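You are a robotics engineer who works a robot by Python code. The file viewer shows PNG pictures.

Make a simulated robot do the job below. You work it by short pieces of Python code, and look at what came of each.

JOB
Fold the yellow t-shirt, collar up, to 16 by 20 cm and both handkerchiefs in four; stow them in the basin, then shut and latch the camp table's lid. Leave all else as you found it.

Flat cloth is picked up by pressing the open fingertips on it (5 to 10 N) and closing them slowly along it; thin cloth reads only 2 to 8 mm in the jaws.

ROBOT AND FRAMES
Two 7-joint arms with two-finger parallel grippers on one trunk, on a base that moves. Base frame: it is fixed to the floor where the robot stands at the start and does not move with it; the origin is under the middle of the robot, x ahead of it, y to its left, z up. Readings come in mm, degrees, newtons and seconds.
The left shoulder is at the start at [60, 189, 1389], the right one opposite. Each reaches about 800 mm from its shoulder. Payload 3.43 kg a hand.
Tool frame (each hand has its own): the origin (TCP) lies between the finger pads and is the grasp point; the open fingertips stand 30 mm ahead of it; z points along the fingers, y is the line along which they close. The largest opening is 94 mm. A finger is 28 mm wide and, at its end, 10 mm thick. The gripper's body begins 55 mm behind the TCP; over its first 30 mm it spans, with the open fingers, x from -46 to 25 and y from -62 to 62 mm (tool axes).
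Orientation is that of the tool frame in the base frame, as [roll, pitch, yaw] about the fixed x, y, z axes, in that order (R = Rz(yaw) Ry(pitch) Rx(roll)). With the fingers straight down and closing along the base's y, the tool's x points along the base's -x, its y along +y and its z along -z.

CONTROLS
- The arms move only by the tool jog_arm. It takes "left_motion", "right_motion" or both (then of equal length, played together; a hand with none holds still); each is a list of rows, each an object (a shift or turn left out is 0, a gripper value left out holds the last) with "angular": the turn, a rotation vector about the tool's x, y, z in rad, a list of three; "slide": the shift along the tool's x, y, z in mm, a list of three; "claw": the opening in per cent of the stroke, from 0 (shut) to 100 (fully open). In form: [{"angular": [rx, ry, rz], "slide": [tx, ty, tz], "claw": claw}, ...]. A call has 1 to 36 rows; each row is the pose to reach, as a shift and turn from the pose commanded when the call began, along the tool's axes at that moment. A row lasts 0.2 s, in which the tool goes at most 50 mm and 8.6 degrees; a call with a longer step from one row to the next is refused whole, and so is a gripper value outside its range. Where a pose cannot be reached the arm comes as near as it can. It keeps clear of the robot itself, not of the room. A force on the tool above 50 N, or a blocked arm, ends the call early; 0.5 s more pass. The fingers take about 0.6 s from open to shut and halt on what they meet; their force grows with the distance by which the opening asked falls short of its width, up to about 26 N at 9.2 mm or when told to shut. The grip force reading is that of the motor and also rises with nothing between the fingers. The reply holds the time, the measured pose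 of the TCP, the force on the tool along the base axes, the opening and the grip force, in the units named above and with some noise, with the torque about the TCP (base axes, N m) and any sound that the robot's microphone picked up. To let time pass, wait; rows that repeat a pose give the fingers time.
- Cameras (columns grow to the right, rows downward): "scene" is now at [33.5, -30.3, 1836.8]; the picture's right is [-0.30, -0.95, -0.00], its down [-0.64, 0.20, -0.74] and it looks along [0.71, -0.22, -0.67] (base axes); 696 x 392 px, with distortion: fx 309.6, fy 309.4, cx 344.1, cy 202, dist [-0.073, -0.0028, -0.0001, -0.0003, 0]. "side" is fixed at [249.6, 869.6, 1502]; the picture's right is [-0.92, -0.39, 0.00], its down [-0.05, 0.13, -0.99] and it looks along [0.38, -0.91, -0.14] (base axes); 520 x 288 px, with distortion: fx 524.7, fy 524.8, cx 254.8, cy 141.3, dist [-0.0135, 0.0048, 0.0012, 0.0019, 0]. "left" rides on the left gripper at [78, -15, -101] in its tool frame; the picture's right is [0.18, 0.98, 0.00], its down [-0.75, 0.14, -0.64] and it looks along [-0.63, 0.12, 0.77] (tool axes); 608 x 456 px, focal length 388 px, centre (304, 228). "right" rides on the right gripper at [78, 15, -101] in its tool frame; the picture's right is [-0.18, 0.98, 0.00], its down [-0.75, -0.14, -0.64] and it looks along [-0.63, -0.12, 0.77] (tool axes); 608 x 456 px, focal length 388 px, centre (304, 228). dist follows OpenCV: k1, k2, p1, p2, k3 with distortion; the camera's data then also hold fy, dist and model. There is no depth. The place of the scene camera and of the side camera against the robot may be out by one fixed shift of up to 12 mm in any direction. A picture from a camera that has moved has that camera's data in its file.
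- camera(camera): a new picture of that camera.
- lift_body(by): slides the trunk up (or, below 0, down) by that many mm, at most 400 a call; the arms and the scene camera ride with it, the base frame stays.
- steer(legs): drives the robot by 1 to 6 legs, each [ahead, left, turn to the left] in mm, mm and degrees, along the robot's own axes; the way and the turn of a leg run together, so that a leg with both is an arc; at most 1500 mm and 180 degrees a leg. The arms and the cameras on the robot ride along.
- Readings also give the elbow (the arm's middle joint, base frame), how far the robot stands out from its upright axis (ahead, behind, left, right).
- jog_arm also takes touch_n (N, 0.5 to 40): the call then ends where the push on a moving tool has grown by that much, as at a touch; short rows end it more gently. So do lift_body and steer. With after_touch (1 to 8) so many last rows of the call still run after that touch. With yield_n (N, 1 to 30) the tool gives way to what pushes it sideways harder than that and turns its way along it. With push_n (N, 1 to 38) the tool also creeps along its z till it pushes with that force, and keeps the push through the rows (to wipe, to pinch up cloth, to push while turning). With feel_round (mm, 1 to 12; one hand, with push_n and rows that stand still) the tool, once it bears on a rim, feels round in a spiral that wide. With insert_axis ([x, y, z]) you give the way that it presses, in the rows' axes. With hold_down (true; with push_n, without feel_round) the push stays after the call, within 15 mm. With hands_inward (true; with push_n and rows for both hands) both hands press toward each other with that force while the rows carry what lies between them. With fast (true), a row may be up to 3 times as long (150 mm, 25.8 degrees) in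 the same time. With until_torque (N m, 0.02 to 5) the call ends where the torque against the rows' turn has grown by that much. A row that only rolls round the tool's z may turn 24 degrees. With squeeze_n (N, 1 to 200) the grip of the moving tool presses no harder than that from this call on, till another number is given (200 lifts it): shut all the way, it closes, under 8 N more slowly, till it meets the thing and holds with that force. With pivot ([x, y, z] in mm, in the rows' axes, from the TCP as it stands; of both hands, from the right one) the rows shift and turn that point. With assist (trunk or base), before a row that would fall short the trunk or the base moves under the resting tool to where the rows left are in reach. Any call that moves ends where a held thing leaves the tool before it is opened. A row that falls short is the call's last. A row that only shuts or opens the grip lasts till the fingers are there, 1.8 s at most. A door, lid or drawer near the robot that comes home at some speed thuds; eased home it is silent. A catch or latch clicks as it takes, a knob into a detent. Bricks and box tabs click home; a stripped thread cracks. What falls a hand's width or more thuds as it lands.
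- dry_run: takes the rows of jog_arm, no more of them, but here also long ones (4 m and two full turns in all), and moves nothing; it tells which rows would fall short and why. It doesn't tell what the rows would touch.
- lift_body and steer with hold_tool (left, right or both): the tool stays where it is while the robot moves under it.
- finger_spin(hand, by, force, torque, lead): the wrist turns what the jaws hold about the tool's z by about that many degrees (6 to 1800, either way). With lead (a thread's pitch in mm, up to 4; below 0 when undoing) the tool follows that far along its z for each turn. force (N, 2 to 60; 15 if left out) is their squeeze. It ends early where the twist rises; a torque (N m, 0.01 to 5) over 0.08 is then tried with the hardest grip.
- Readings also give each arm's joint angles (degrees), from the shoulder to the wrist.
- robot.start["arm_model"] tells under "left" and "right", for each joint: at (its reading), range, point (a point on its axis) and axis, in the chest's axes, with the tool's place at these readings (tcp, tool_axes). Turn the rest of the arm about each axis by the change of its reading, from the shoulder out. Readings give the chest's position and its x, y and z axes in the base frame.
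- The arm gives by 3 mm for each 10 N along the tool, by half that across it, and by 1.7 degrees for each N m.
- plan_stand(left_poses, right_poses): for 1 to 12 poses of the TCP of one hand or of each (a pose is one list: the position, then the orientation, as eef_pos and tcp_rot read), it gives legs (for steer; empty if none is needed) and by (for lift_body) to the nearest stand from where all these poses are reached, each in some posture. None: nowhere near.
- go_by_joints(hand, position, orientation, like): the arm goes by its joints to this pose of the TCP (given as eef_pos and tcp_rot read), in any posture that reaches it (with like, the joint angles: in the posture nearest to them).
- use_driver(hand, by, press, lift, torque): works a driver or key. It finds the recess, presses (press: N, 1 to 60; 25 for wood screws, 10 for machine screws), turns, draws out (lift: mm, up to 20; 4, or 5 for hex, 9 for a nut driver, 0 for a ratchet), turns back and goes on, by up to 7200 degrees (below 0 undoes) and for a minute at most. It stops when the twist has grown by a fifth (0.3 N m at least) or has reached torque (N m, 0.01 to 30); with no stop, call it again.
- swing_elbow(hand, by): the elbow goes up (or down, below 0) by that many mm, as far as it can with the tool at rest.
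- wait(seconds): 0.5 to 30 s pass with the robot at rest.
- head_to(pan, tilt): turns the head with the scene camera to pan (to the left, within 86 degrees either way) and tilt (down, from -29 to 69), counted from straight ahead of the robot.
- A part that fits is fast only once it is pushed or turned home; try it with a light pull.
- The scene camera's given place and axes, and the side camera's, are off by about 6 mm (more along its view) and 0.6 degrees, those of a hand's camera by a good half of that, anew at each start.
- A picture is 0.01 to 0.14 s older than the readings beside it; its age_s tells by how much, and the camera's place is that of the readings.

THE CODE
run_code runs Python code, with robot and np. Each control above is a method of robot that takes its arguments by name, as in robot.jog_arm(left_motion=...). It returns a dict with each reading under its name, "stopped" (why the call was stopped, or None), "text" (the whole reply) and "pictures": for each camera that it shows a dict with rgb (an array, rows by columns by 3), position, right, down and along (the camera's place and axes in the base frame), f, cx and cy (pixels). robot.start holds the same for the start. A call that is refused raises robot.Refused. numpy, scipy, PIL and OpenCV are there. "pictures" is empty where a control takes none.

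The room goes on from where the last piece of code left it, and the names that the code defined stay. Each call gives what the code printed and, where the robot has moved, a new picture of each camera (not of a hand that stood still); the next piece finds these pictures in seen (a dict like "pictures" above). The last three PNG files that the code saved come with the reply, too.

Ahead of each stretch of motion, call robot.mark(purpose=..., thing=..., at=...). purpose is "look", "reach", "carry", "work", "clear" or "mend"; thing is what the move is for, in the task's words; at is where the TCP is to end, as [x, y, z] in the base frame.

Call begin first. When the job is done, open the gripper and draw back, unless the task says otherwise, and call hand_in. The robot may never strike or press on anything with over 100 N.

Request:
begin()

```text
The code runs in /workdir/runs/start0.
time_s: 0.0
left_eef_pos: [342.4, 54.3, 1368.4]
left_tcp_rot: [-179.8, -0.5, 180.0]
left_wrist_force: [0.0, 0.0, 0.0]
left_moment: [0.0, 0.0, 0.0]
left_finger_gap: 93.9
left_finger_force: 0.1
left_joint angles: [-25.2, 13.2, -12.7, 124.9, 0.5, 55.0, 24.9]
left_elbow: [125.0, 158.1, 1702.2]
right_eef_pos: [305.9, -282.6, 1308.6]
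right_tcp_rot: [-179.9, -0.5, 179.7]
right_wrist_force: [0.0, 0.0, 0.0]
right_moment: [0.0, 0.0, 0.0]
right_finger_gap: 93.9
right_finger_force: 0.0
right_joint angles: [20.6, -2.0, 13.6, 127.6, -0.4, 41.2, -20.0]
right_elbow: [115.9, -210.1, 1696.1]
trunk travel left (down, up): [-961.0, 29.0]
robot x, y, heading: [1.5, -3.4, -0.0]
stands out: [400.0, 250.0, 280.0, 340.0]
chest position: [1.0, -0.6, 1388.9]
chest axes: [[1.0, 0.0, -0.0007], [0.0, 1.0, 0.0005], [0.0007, -0.0005, 1.0]]
head pan, tilt: [-17.6, 42.2]
at 0 s; pictures: scene, right, left, side
```

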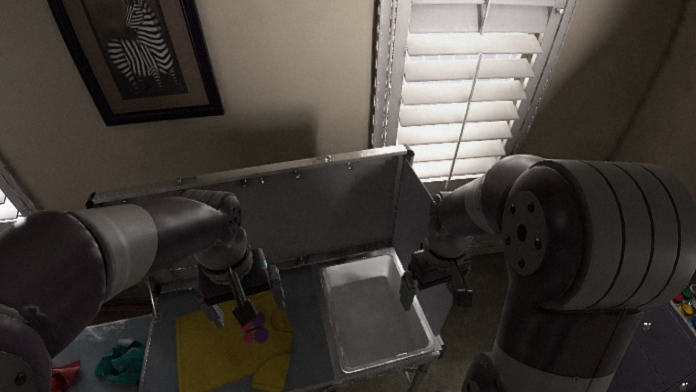

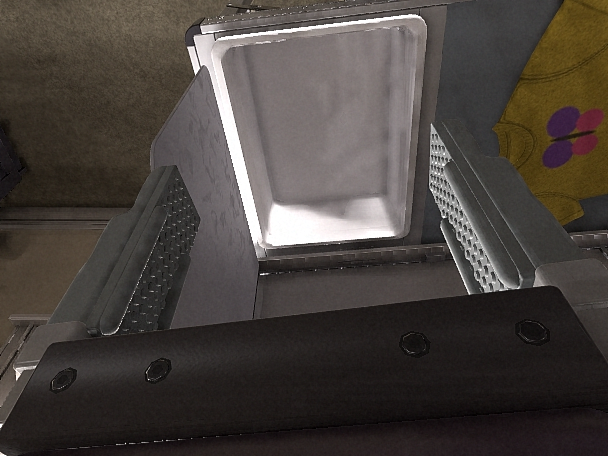

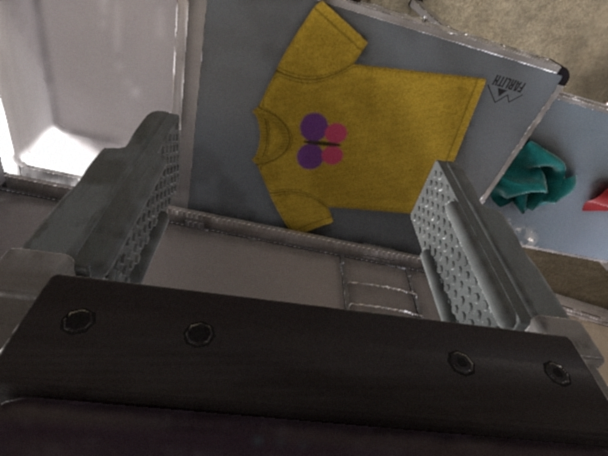

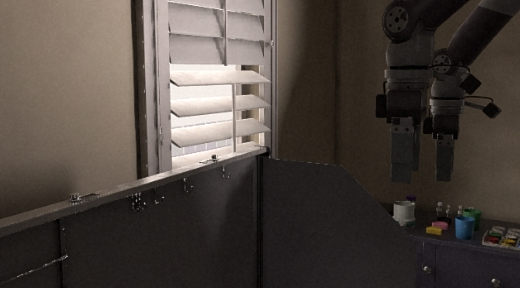

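```python
import numpy as np, cv2, json
from PIL import Image
s=robot.start
print({k:(v if k not in('pictures',) else None) for k,v in s.items()})
for k,p in s['pictures'].items():
    print(k,{a:(b if a!='rgb' else b.shape) for a,b in p.items()})
def save(p,name,sc=2,crop=None,gam=0.7):
    im=p['rgb'] if isinstance(p,dict) else p
    if crop: im=im[crop[1]:crop[3],crop[0]:crop[2]]
    im=(255*(im/255.)**gam).astype(np.uint8)
    im=cv2.resize(im,None,fx=sc,fy=sc,interpolation=cv2.INTER_CUBIC)
    Image.fromarray(im).save(name)
save(s['pictures']['scene'],'a.png',2.4)
save(s['pictures']['left'],'b.png',2.4)
save(s['pictures']['side'],'c.png',3)
```

```text
{'stopped': None, 'text': 'time_s: 0.0\nleft_eef_pos: [342.4, 54.3, 1368.4]\nleft_tcp_rot: [-179.8, -0.5, 180.0]\nleft_wrist_force: [0.0, 0.0, 0.0]\nleft_moment: [0.0, 0.0, 0.0]\nleft_finger_gap: 93.9\nleft_finger_force: 0.1\nleft_joint angles: [-25.2, 13.2, -12.7, 124.9, 0.5, 55.0, 24.9]\nleft_elbow: [125.0, 158.1, 1702.2]\nright_eef_pos: [305.9, -282.6, 1308.6]\nright_tcp_rot: [-179.9, -0.5, 179.7]\nright_wrist_force: [0.0, 0.0, 0.0]\nright_moment: [0.0, 0.0, 0.0]\nright_finger_gap: 93.9\nright_finger_force: 0.0\nright_joint angles: [20.6, -2.0, 13.6, 127.6, -0.4, 41.2, -20.0]\nright_elbow: [115.9, -210.1, 1696.1]\ntrunk travel left (down, up): [-961.0, 29.0]\nrobot x, y, heading: [1.5, -3.4, -0.0]\nstands out: [400.0, 250.0, 280.0, 340.0]\nchest position: [1.0, -0.6, 1388.9]\nchest axes: [[1.0, 0.0, -0.0007], [0.0, 1.0, 0.0005], [0.0007, -0.0005, 1.0]]\nhead pan, tilt: [-17.6, 42.2]', 'time_s': 0.0, 'left_eef_pos': [342.4, 54.3, 1368.4], 'left_tcp_rot': [-179.8, -0.5, 180.0], 'left_wrist_force': [0.0, 0.0, 0.0], 'left_moment': [0.0, 0.0, 0.0], 'left_finger_gap': 93.9, 'left_finger_force': 0.1, 'left_joint angles':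 [-25.2, 13.2, -12.7, 124.9, 0.5, 55.0, 24.9], 'left_elbow': [125.0, 158.1, 1702.2], 'right_eef_pos': [305.9, -282.6, 1308.6], 'right_tcp_rot': [-179.9, -0.5, 179.7], 'right_wrist_force': [0.0, 0.0, 0.0], 'right_moment': [0.0, 0.0, 0.0], 'right_finger_gap': 93.9, 'right_finger_force': 0.0, 'right_joint angles': [20.6, -2.0, 13.6, 127.6, -0.4, 41.2, -20.0], 'right_elbow': [115.9, -210.1, 1696.1], 'trunk travel left (down, up)': [-961.0, 29.0], 'robot x, y, heading': [1.5, -3.4, -0.0], 'stands out': [400.0, 250.0, 280.0, 340.0], 'chest position': [1.0, -0.6, 1388.9], 'chest axes': [[1.0, 0.0, -0.0007], [0.0, 1.0, 0.0005], [0.0007, -0.0005, 1.0]], 'head pan, tilt': [-17.6, 42.2], 'pictures': None, 'arm_model': {'left': {'at': [-25.15, 13.15, -12.67, 124.85, 0.48, 55.02, 24.88], 'range': [[-129.0, 129.0], [-18.0, 155.0], [-26.0, 95.0], [2.0, 147.0], [-164.0, 164.0], [-115.0, 55.0], [-172.0, 172.0]], 'point': [[59.0, 189.5, -99.7], [59.0, 189.6, 0.3], [91.5, 174.3, 155.0], [124.0, 159.1, 313.5], [206.1, 120.5, 291.8], [342.0, 56.7, 185.6], [341.5, 56.4, 115.6]], 'axis': [[-0.0007, 0.0005, 1.0], [0.425, 0.9052, -0.0002], [0.425, 0.9052, -0.0002], [0.425, 0.9052, -0.0002], [-0.7389, 0.347, 0.5776], [0.4206, 0.9072, -0.007], [0.0077, 0.0042, 1.0]], 'slides': [False, False, False, False, False, False, False], 'tcp': [340.4, 55.9, -19.4], 'tool_axes': [[-1.0, -0.0002, 0.0077], [-0.0002, 1.0, -0.0042], [-0.0077, -0.0042, -1.0]]}, 'right': {'at': [20.61, -2.03, 13.6, 127.64, -0.38, 41.15, -20.03], 'range': [[-129.0, 129.0], [-18.0, 155.0], [-26.0, 95.0], [2.0, 147.0], [-164.0, 164.0], [-115.0, 55.0], [-172.0, 172.0]], 'point': [[59.0, -188.1, -99.5], [59.0, -188.1, 0.5], [53.6, -186.0, 159.2], [115.1, -209.1, 307.8], [192.6, -238.3, 265.0], [305.2, -280.6, 125.9], [304.7, -280.8, 55.9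]], 'axis': [[0.0007, -0.0005, -1.0], [0.3519, 0.936, -0.0002], [0.3519, 0.936, -0.0002], [0.3519, 0.936, -0.0002], [0.612, -0.2303, -0.7566], [0.3472, 0.9378, -0.0046], [-0.0068, -0.0024, -1.0]], 'slides': [False, False, False, False, False, False, False], 'tcp': [303.8, -281.1, -79.1], 'tool_axes': [[-1.0, 0.005, 0.0068], [0.005, 1.0, -0.0025], [-0.0068, -0.0024, -1.0]]}}}
scene {'position': array([  33.5,  -30.3, 1836.8]), 'right': array([-3.031e-01, -9.530e-01, -3.000e-04]), 'down': array([-0.6401,  0.2038, -0.7408]), 'along': array([ 0.706 , -0.2243, -0.6718]), 'f': 309.6, 'cx': 344.1, 'cy': 202.0, 'fy': 309.4, 'dist': array([-0.073 , -0.0028, -0.0001, -0.0003,  0.    ]), 'model': 'radial', 'age_s': 0.042, 'rgb': (392, 696, 3)}
right {'position': array([ 228.7, -267.7, 1410. ]), 'right': array([ 1.892e-01,  9.820e-01, -6.000e-04]), 'down': array([ 0.7584, -0.1457,  0.6353]), 'along': array([ 0.6238, -0.1207, -0.7722]), 'f': 387.5, 'cx': 304.0, 'cy': 228.0, 'age_s': 0.045, 'rgb': (456, 608, 3)}
left {'position': array([ 265.8,   40.5, 1469.6]), 'right': array([-0.1842,  0.9829,  0.0011]), 'down': array([0.7598, 0.1417, 0.6346]), 'along': array([ 0.6236,  0.1177, -0.7729]), 'f': 387.5, 'cx': 304.0, 'cy': 228.0, 'age_s': 0.018, 'rgb': (456, 608, 3)}
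side {'position': array([ 249.6,  869.6, 1502. ]), 'right': array([-0.9216, -0.388 ,  0.    ]), 'down': array([-0.054 ,  0.1283, -0.9903]), 'along': array([ 0.3843, -0.9127, -0.1392]), 'f': 524.7, 'cx': 254.8, 'cy': 141.3, 'fy': 524.8, 'dist': array([-0.0135,  0.0048,  0.0012,  0.0019,  0.    ]), 'model': 'radial', 'age_s': 0.031, 'rgb': (288, 520, 3)}
at 0 s; pictures: a.png, b.png, c.png
```

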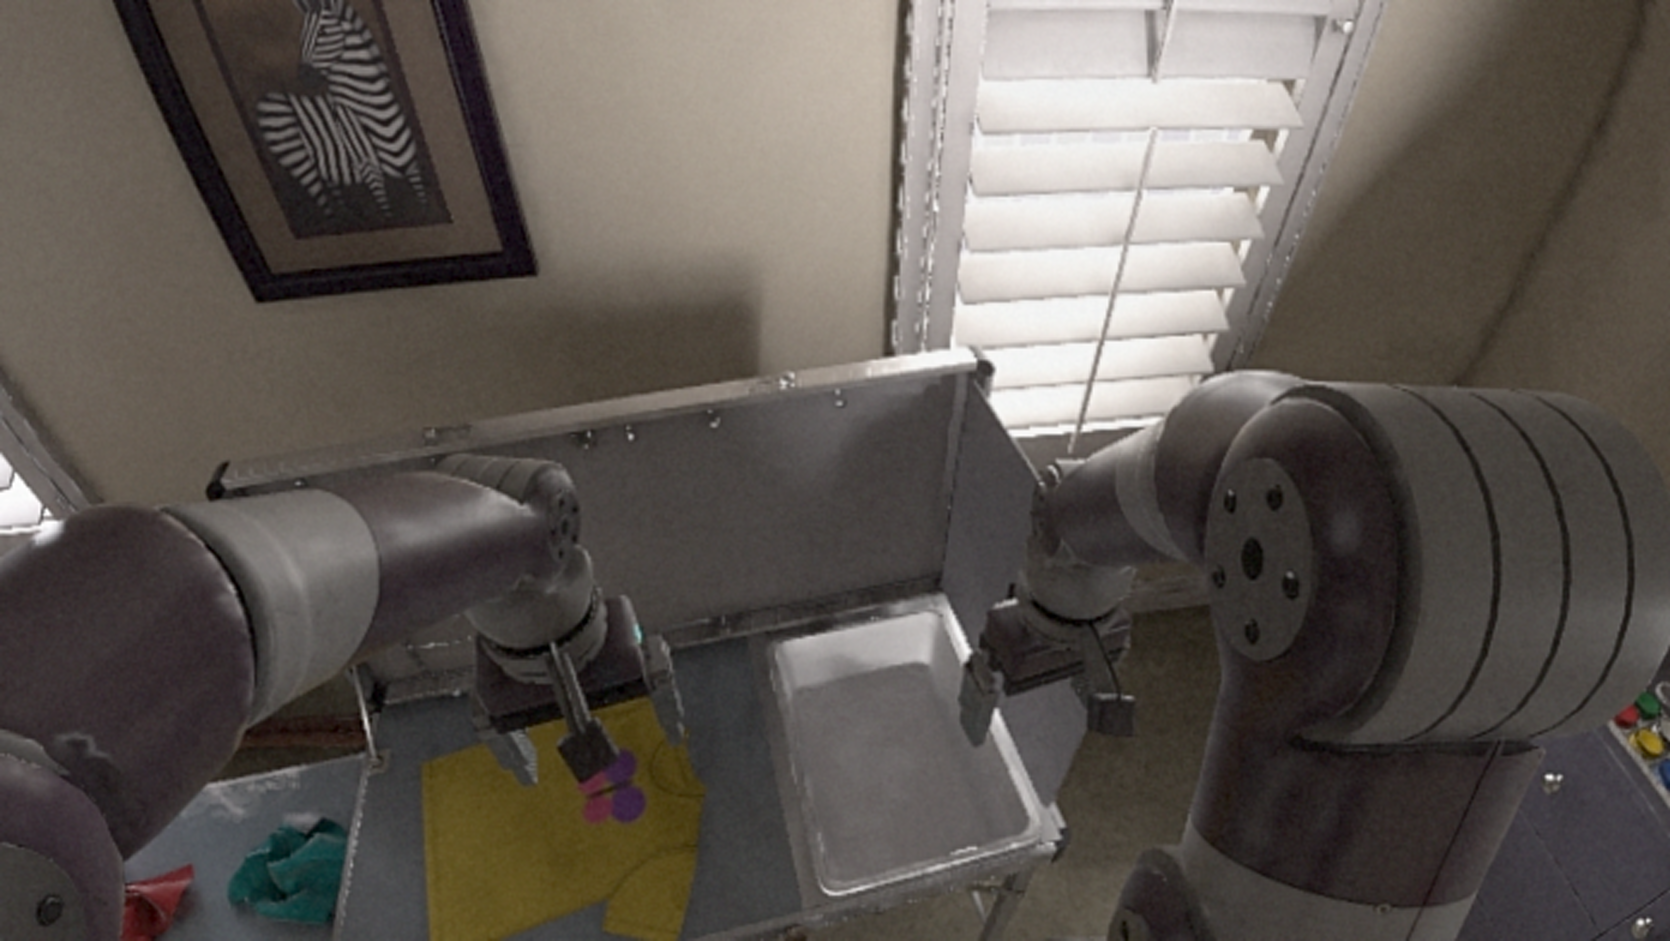

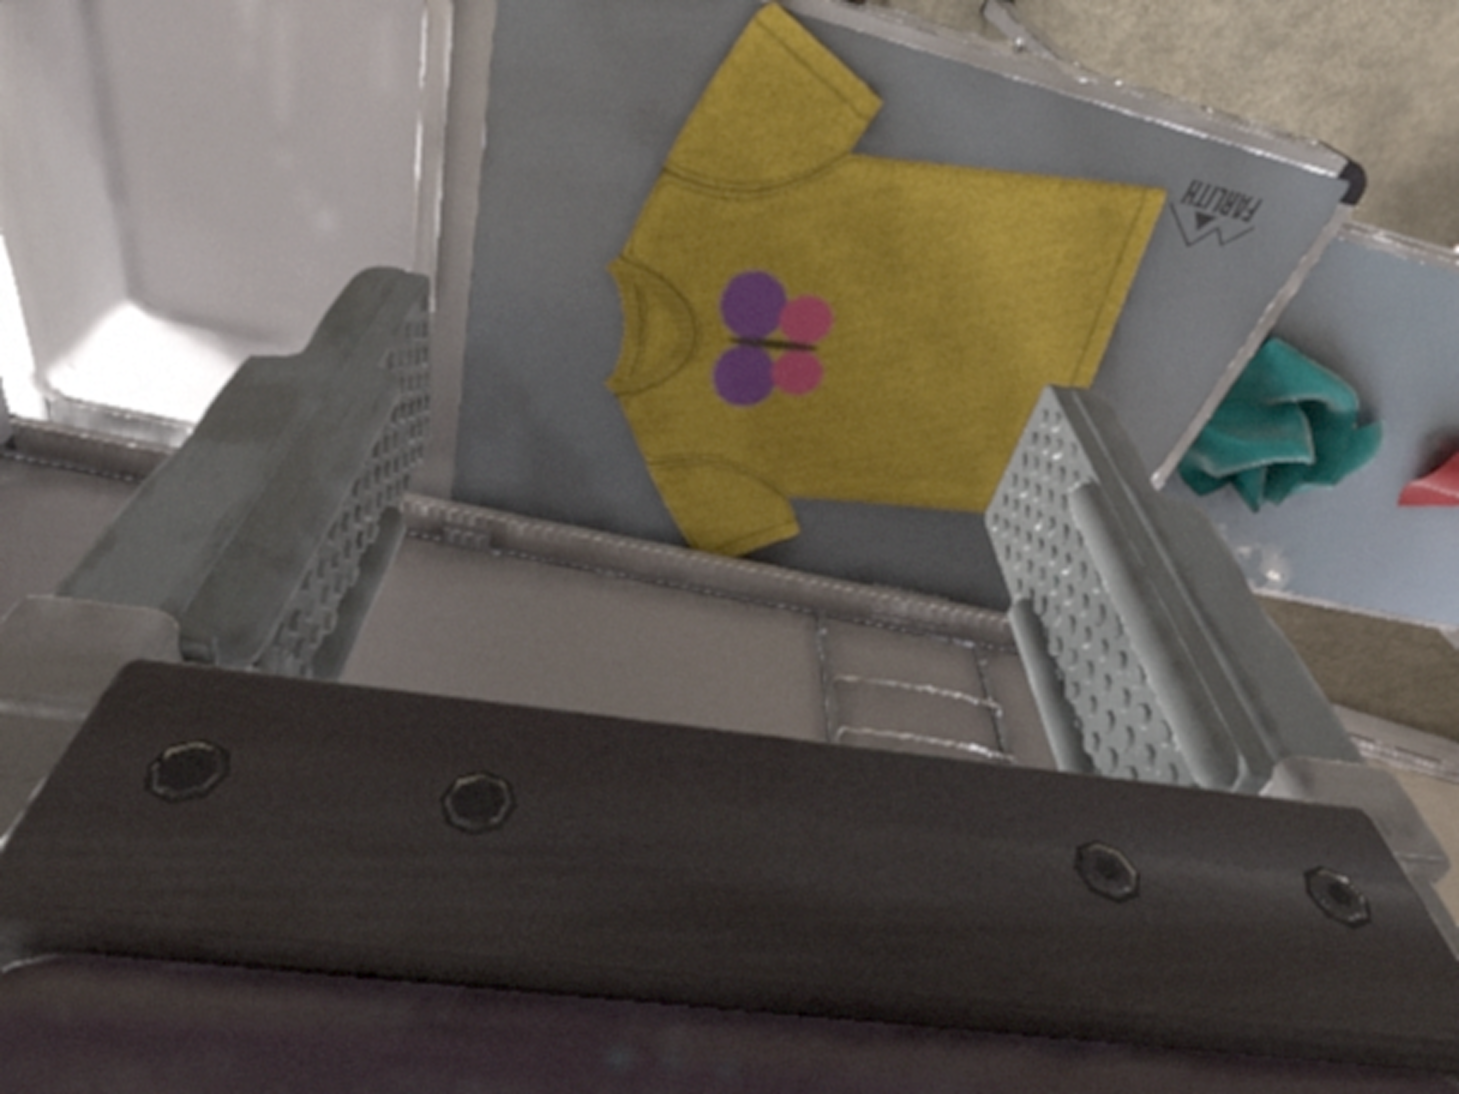

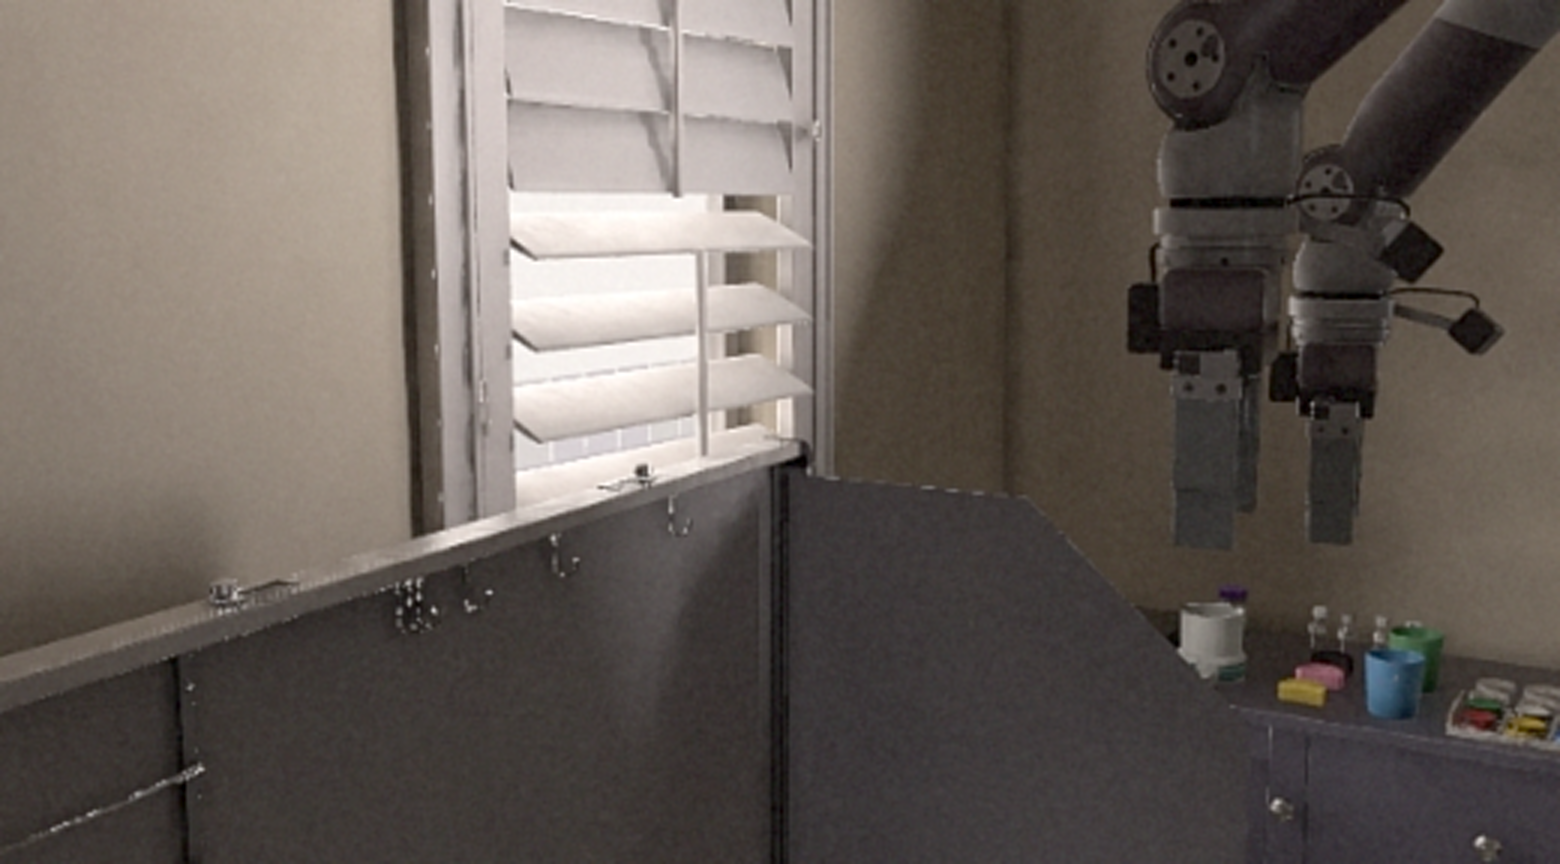

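```python
from scipy.spatial.transform import Rotation as Rot
np.set_printoptions(precision=1,suppress=True,linewidth=160)
def Kof(p): return np.array([[p['f'],0,p['cx']],[0,p.get('fy',p['f']),p['cy']],[0,0,1.]])
def Rof(p): return np.array([p['right'],p['down'],p['along']],float)
def ray(p,u,v):
    d=np.array(p.get('dist',np.zeros(5)),float)
    xy=cv2.undistortPointsIter(np.array([[[u,v]]],float),Kof(p),d,None,None,(cv2.TERM_CRITERIA_COUNT|cv2.TERM_CRITERIA_EPS,50,1e-9))[0,0]
    r=Rof(p).T@np.array([xy[0],xy[1],1.]); return np.array(p['position'],float),r/np.linalg.norm(r)
def onz(p,u,v,z):
    o,r=ray(p,u,v); return o+r*(z-o[2])/r[2]
def onplane(p,u,v,q,n):
    o,r=ray(p,u,v); return o+r*np.dot(np.array(q)-o,n)/np.dot(r,n)
def proj(p,X):
    X=np.atleast_2d(np.array(X,float)); c=(X-np.array(p['position']))@Rof(p).T
    x=c[:,0]/c[:,2]; y=c[:,1]/c[:,2]; d=np.array(p.get('dist',np.zeros(5)),float)
    r2=x*x+y*y; k=1+d[0]*r2+d[1]*r2**2+d[4]*r2**3
    xd=x*k+2*d[2]*x*y+d[3]*(r2+2*x*x); yd=y*k+d[2]*(r2+2*y*y)+2*d[3]*x*y
    K=Kof(p); return np.stack([K[0,0]*xd+K[0,2],K[1,1]*yd+K[1,2]],1)
def tri(*obs):
    A=np.zeros((3,3));b=np.zeros(3);L=[]
    for p,u,v in obs:
        o,r=ray(p,u,v);M=np.eye(3)-np.outer(r,r);A+=M;b+=M@o;L.append((o,M))
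    X=np.linalg.solve(A,b); return X,[round(float(np.linalg.norm(M@(X-o))),1) for o,M in L]
def ortho(p,z,x0,x1,y0,y1,sc=1.5,gam=0.7,grid=50,name=None):
    # top view: up = +x, left = +y
    W=int((y1-y0)*sc);H=int((x1-x0)*sc)
    yy=y1-(np.arange(W)+.5)/sc; xx=x1-(np.arange(H)+.5)/sc
    Y,X=np.meshgrid(yy,xx)
    uv=proj(p,np.stack([X.ravel(),Y.ravel(),np.full(X.size,z)],1)).astype(np.float32)
    im=cv2.remap(p['rgb'],uv[:,0].reshape(H,W),uv[:,1].reshape(H,W),cv2.INTER_CUBIC)
    im=(255*(im/255.)**gam).astype(np.uint8)
    if grid:
        ov=im.copy()
        for x in np.arange(np.ceil(x0/grid)*grid,x1,grid):
            r=int((x1-x)*sc);cv2.line(ov,(0,r),(W,r),(255,255,255),1)
        for y in np.arange(np.ceil(y0/grid)*grid,y1,grid):
            c=int((y1-y)*sc);cv2.line(ov,(c,0),(c,H),(255,255,255),1)
        im=cv2.addWeighted(im,.75,ov,.25,0)
        for x in np.arange(np.ceil(x0/grid)*grid,x1,grid):
            r=int((x1-x)*sc);cv2.putText(im,str(int(x)),(2,r-2),0,.42,(0,255,255),1)
        for y in np.arange(np.ceil(y0/grid)*grid,y1,grid):
            c=int((y1-y)*sc);cv2.putText(im,str(int(y)),(c+2,12),0,.42,(0,255,255),1)
    if name: Image.fromarray(im).save(name)
    return im
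S0=dict(s['pictures'])
sc_,L_,R_=S0['scene'],S0['left'],S0['right']
print('purple near',tri((sc_,627/2.4,803/2.4),(L_,753/2.4,303/2.4),(R_,563,121)))
print('purple near',tri((L_,753/2.4,303/2.4),(R_,563,121)))
print('purple far',tri((L_,744/2.4,376/2.4),(R_,557,152)))
print('hem far',tri((sc_,424/2.4,765/2.4),(L_,990/2.4,511/2.4)))
print('latchR',tri((sc_,787/2.4,380/2.4),(S0['side'],642/3,472/3)))
print('latchL',tri((sc_,432/2.4,433/2.4),(S0['side'],226/3,592/3)))
print('lid corner',tri((sc_,975/2.4,355/2.4),(S0['side'],795/3,447/3)))
save(R_,'a.png',2.4)
```

```text
purple near (array([573.7, 108.5, 789.3]), [8.3, 9.2, 8.0])
purple near (array([582.3, 116.8, 776.9]), [6.8, 6.8])
purple far (array([649.6, 123.6, 770.1]), [5.2, 5.2])
hem far (array([888.8, 493.8, 538.5]), [9.2, 9.2])
latchR (array([ 816.1, -226.1, 1290.6]), [0.1, 0.1])
latchL (array([ 842.7,  214.9, 1291.5]), [1.3, 1.3])
lid corner (array([ 796.7, -490.4, 1280.7]), [8.4, 8.4])
at 0 s; pictures: a.png
```

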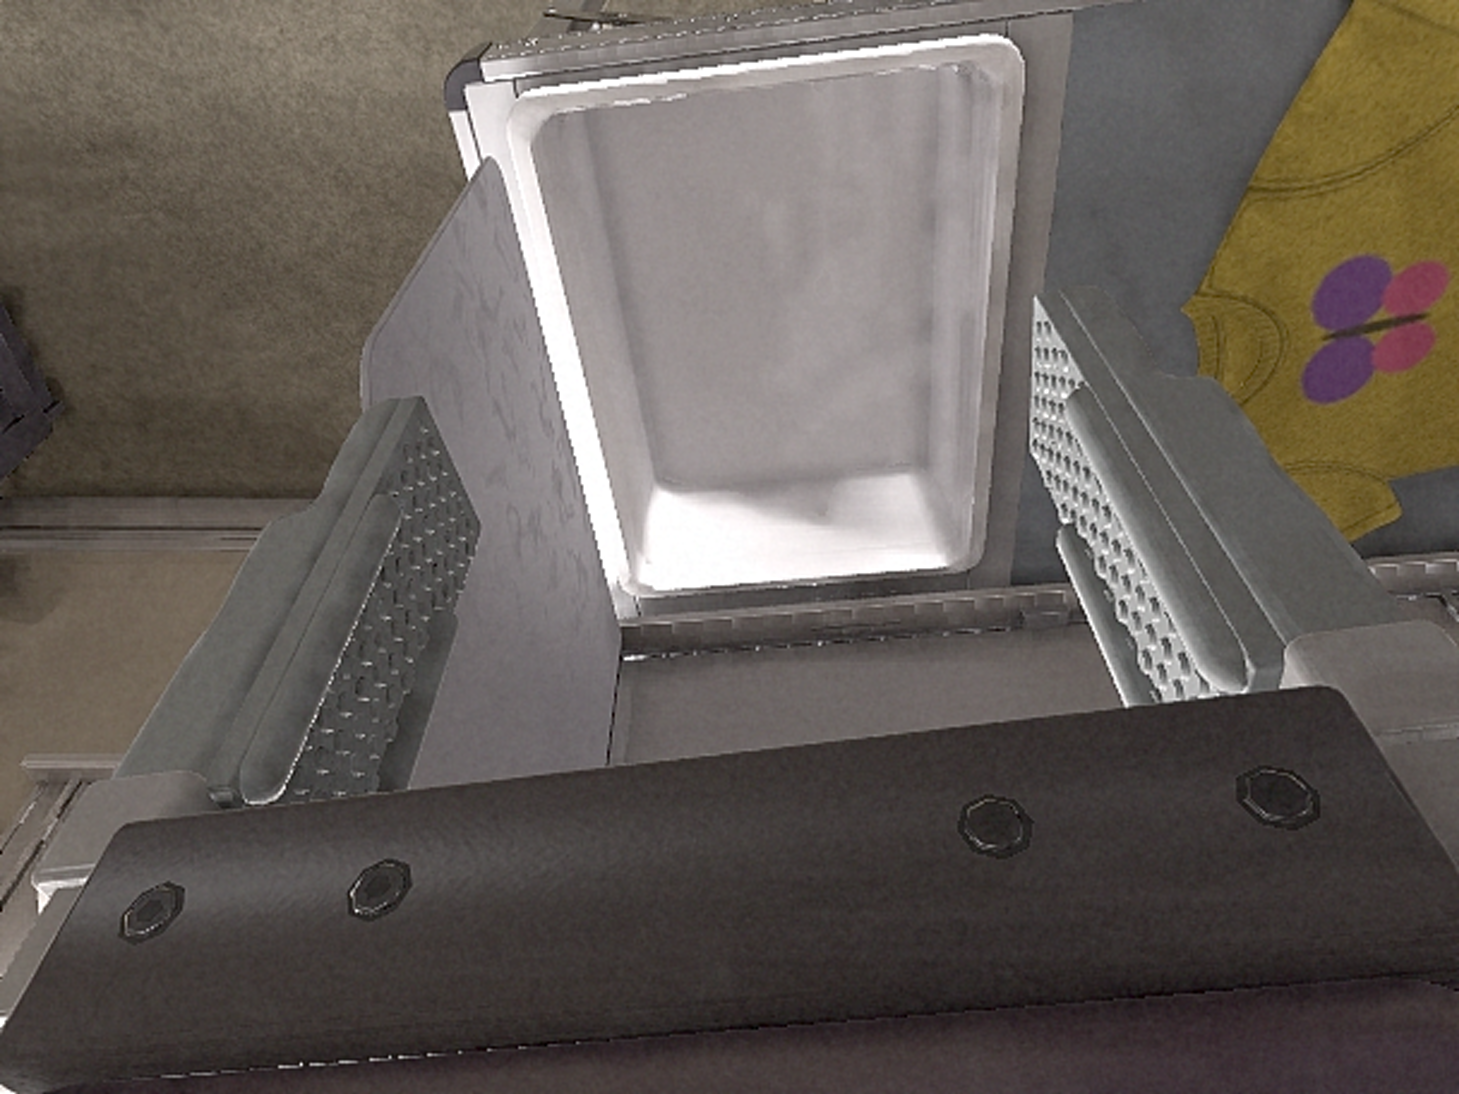

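```python
robot.mark(purpose="look",thing="camp table, t-shirt and handkerchiefs",at=s['left_eef_pos'])
r=robot.head_to(pan=15,tilt=60)
print(r['text']); print(r['pictures'].keys())
p=robot.camera(camera='scene')['pictures']['scene']; S1=p
save(p,'a.png',2.4)
ortho(L_,790,250,900,-300,800,1.4,name='b.png')
ortho(R_,790,250,900,-650,300,1.4,name='c.png')
```

```text
time_s: 1.4
left_eef_pos: [342.4, 54.4, 1368.5]
left_tcp_rot: [-179.9, -0.6, 180.0]
left_wrist_force: [-0.1, -0.1, 0.1]
left_moment: [0.02, -0.01, 0.0]
left_finger_gap: 93.9
left_finger_force: 0.1
left_joint angles: [-25.1, 13.2, -12.7, 124.8, 0.5, 55.1, 24.9]
left_elbow: [125.0, 158.1, 1702.2]
right_eef_pos: [305.9, -283.1, 1308.8]
right_tcp_rot: [-179.9, -0.5, 179.7]
right_wrist_force: [0.1, -0.3, -0.2]
right_moment: [0.04, 0.01, 0.0]
right_finger_gap: 93.9
right_finger_force: 0.0
right_joint angles: [20.7, -2.0, 13.6, 127.6, -0.4, 41.3, -20.1]
right_elbow: [115.9, -210.1, 1696.1]
trunk travel left (down, up): [-961.0, 29.0]
robot x, y, heading: [1.5, -3.4, -0.0]
stands out: [400.0, 250.0, 280.0, 340.0]
chest position: [1.0, -0.7, 1388.9]
chest axes: [[1.0, 0.0, -0.0007], [0.0, 1.0, 0.0005], [0.0007, -0.0005, 1.0]]
head pan, tilt: [15.0, 60.0]
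dict_keys([])
at 1 s; pictures: scene, side, a.png, b.png, c.png
```

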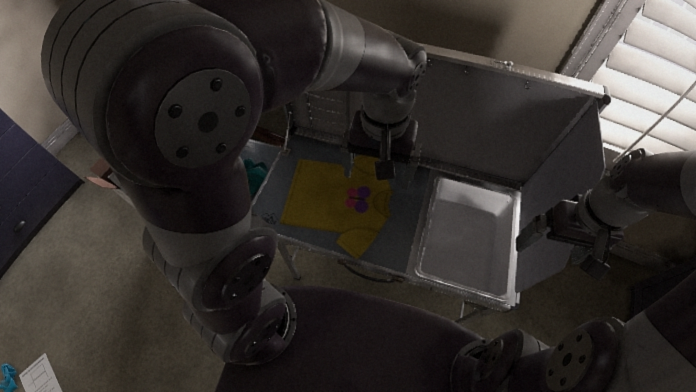

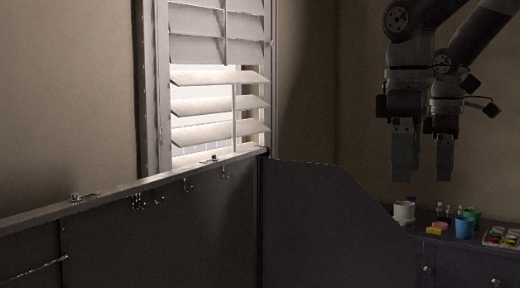

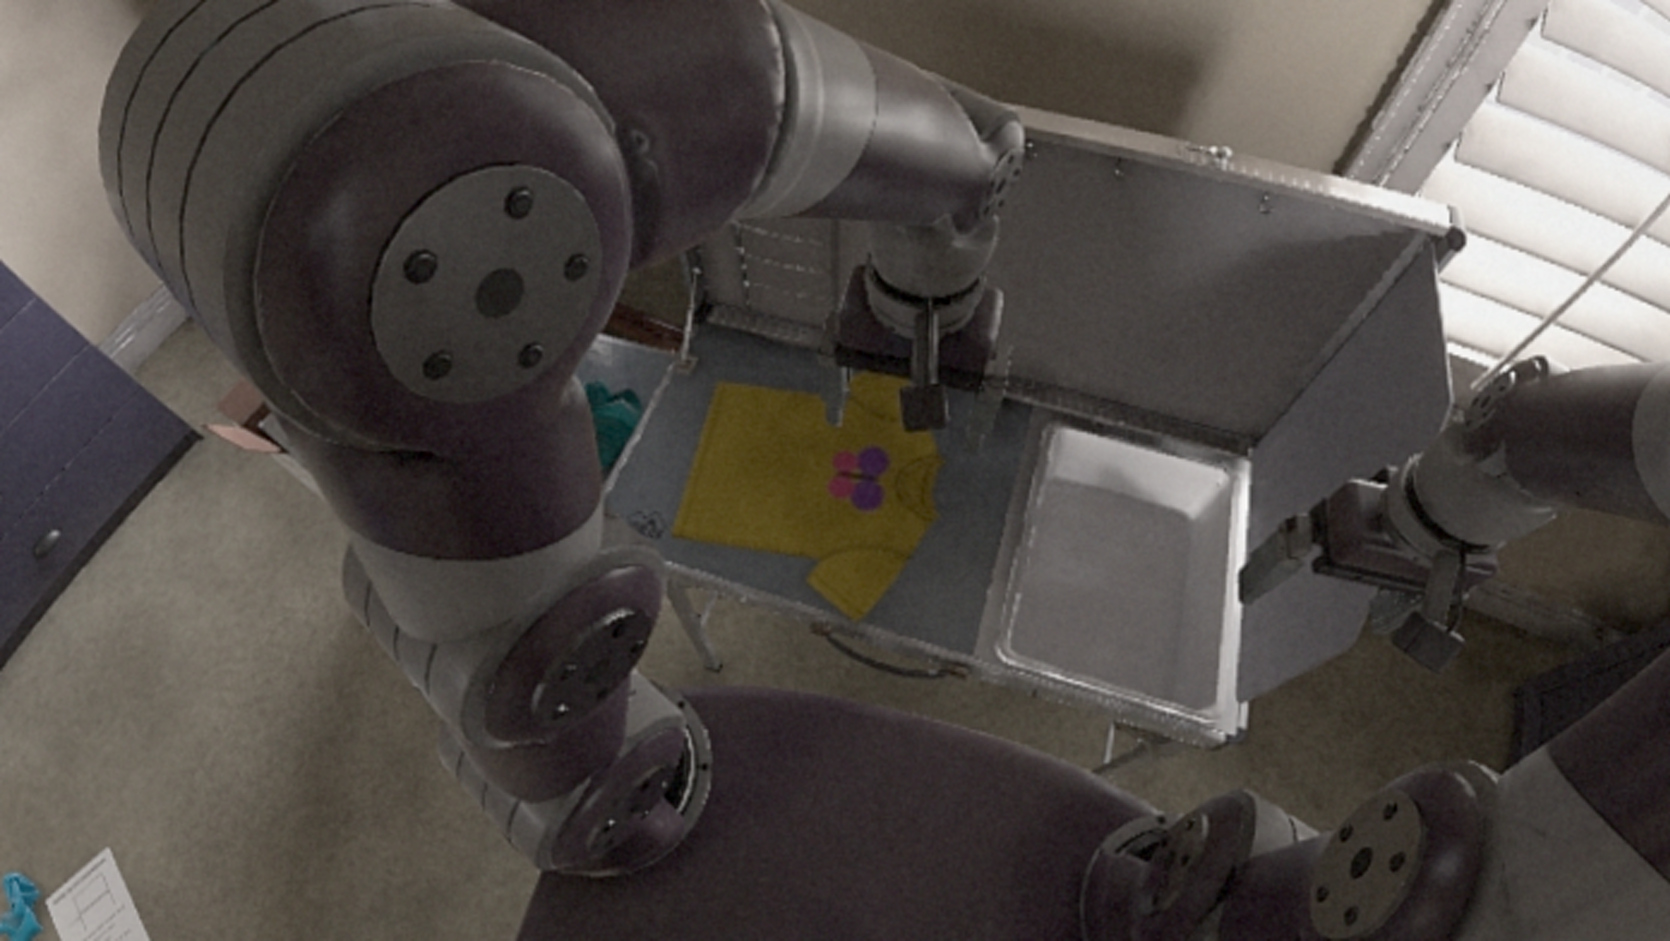

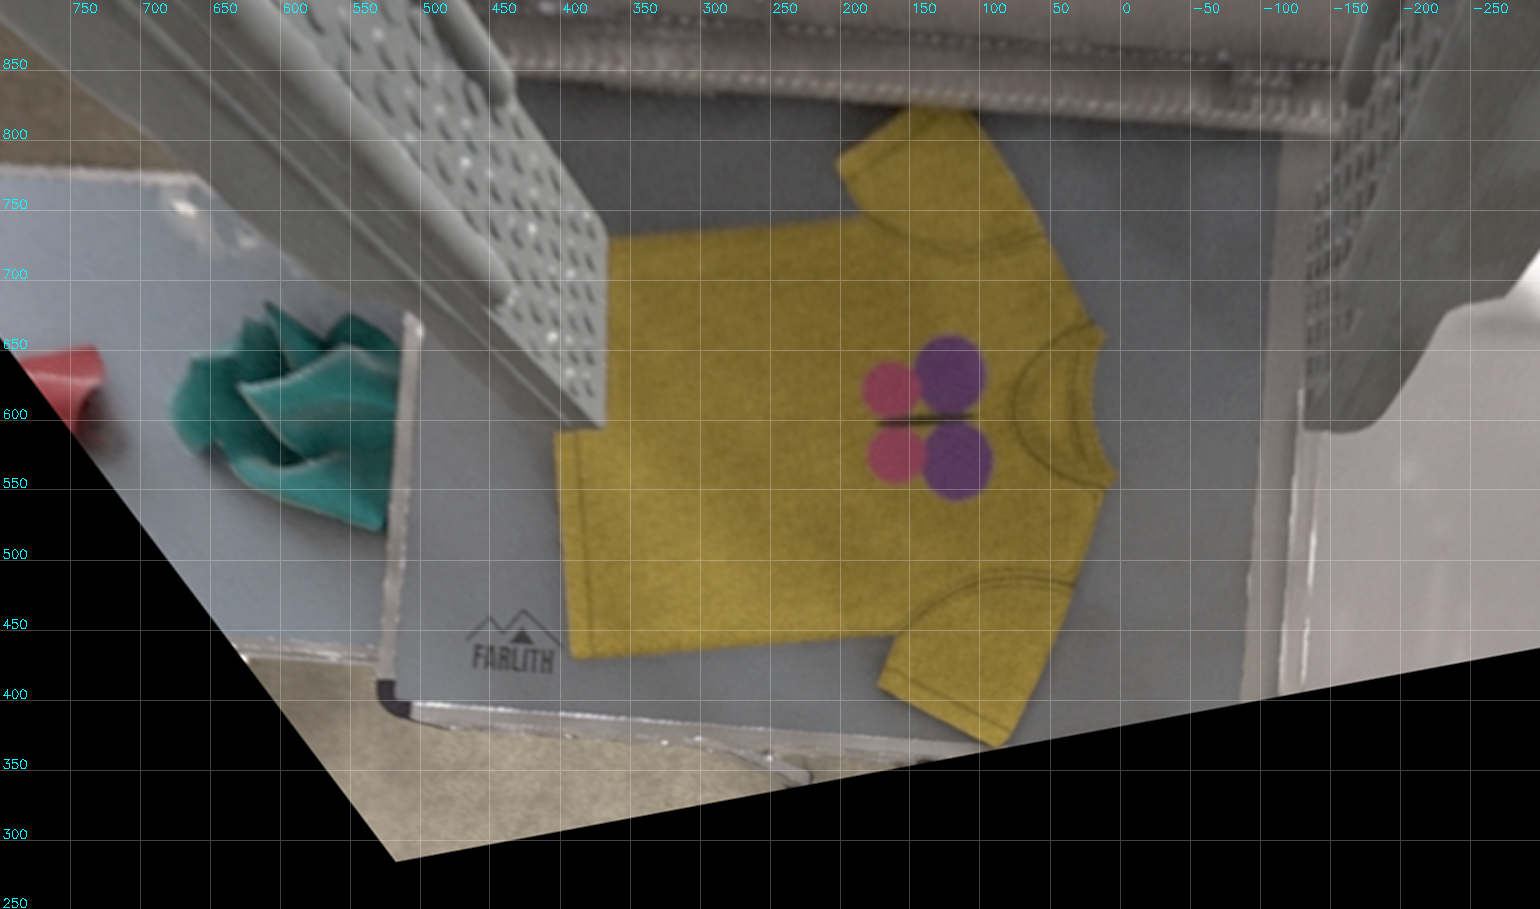

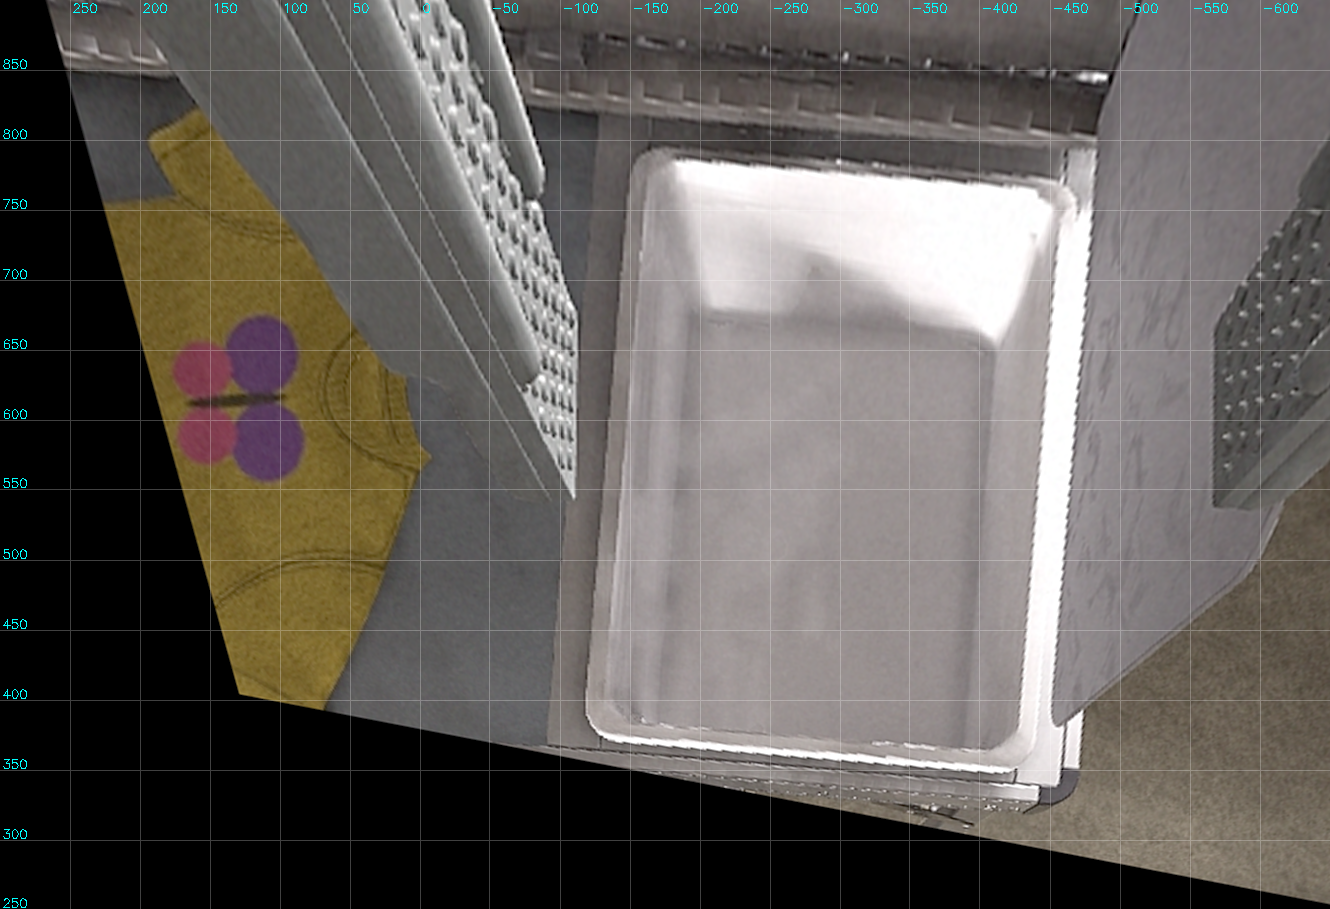

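```python
from scipy.optimize import least_squares
AM=s['arm_model']
def fk(h,q):
    m=AM[h];R=np.eye(3);t=np.zeros(3);pts=[]
    for i in range(7):
        a=np.array(m['axis'][i]);a=a/np.linalg.norm(a);p=np.array(m['point'][i])
        pts.append(R@p+t)
        Ri=Rot.from_rotvec(a*np.radians(q[i]-m['at'][i])).as_matrix()
        t=R@(p-Ri@p)+t;R=R@Ri
    return R@np.array(m['tcp'])+t,R@np.array(m['tool_axes']).T,np.array(pts)
def ik(h,P,R,q0=None):
    m=AM[h];lo,hi=np.array(m['range']).T
    q0=np.clip(np.array(m['at'] if q0 is None else q0,float),lo+.1,hi-.1)
    def f(q):
        p,r,_=fk(h,q);return np.r_[p-P,300*Rot.from_matrix(r@R.T).as_rotvec(),0.005*(q-q0)]
    o=least_squares(f,q0,bounds=(lo,hi),max_nfev=60)
    return o.x,np.linalg.norm(o.fun[:3]),np.degrees(np.linalg.norm(o.fun[3:6])/300)
RD=np.diag([-1.,1,-1])
for dz in [-500,-450,-400,-350,-300,-250,-200,-100,0,50,100]:
    ok=[r_ for r_ in range(100,700,20) if (lambda o:o[1]<1.5 and o[2]<.5)(ik('left',np.array([59+r_,189,dz]),RD))]
    print(dz,ok[:1],ok[-1:])
for z in (1389,1300,1250): print(onz(S1,800/2.4,690/2.4,z),onz(S1,1000/2.4,742/2.4,z))
print(tri((S1,867/2.4,494/2.4),(L_,753/2.4,303/2.4),(R_,563,121)))
print(tri((S1,674/2.4,535/2.4),(L_,1165/2.4,189/2.4)))
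print(onz(S1,715/2.4,668/2.4,0),onz(S1,1100/2.4,770/2.4,0))
save(S1,'a.png',6,crop=(230,200,530,340),gam=.55)
save(S1,'b.png',8,crop=(230,80,380,200),gam=.55)
save(sc_,'c.png',8,crop=(0,260,200,392),gam=.6)
```

```text
-500 [100] [500]
-450 [100] [540]
-400 [100] [540]
-350 [100] [560]
-300 [100] [560]
-250 [100] [540]
-200 [120] [520]
-100 [180] [460]
0 [] []
50 [] []
100 [] []
[ 114.7   60.8 1389. ] [ 114.9  -53.6 1389. ]
[ 136.    69.8 1300. ] [ 136.2  -68.9 1300. ]
[ 147.9   74.8 1250. ] [ 148.1  -77.4 1250. ]
(array([576.7, 109.2, 791.9]), [6.5, 10.7, 4.6])
(array([409.9, 351.1, 859.8]), [3.7, 3.7])
[444.2 418.7   0. ] [ 440.7 -531.4    0. ]
at 1 s; pictures: a.png, b.png, c.png
```

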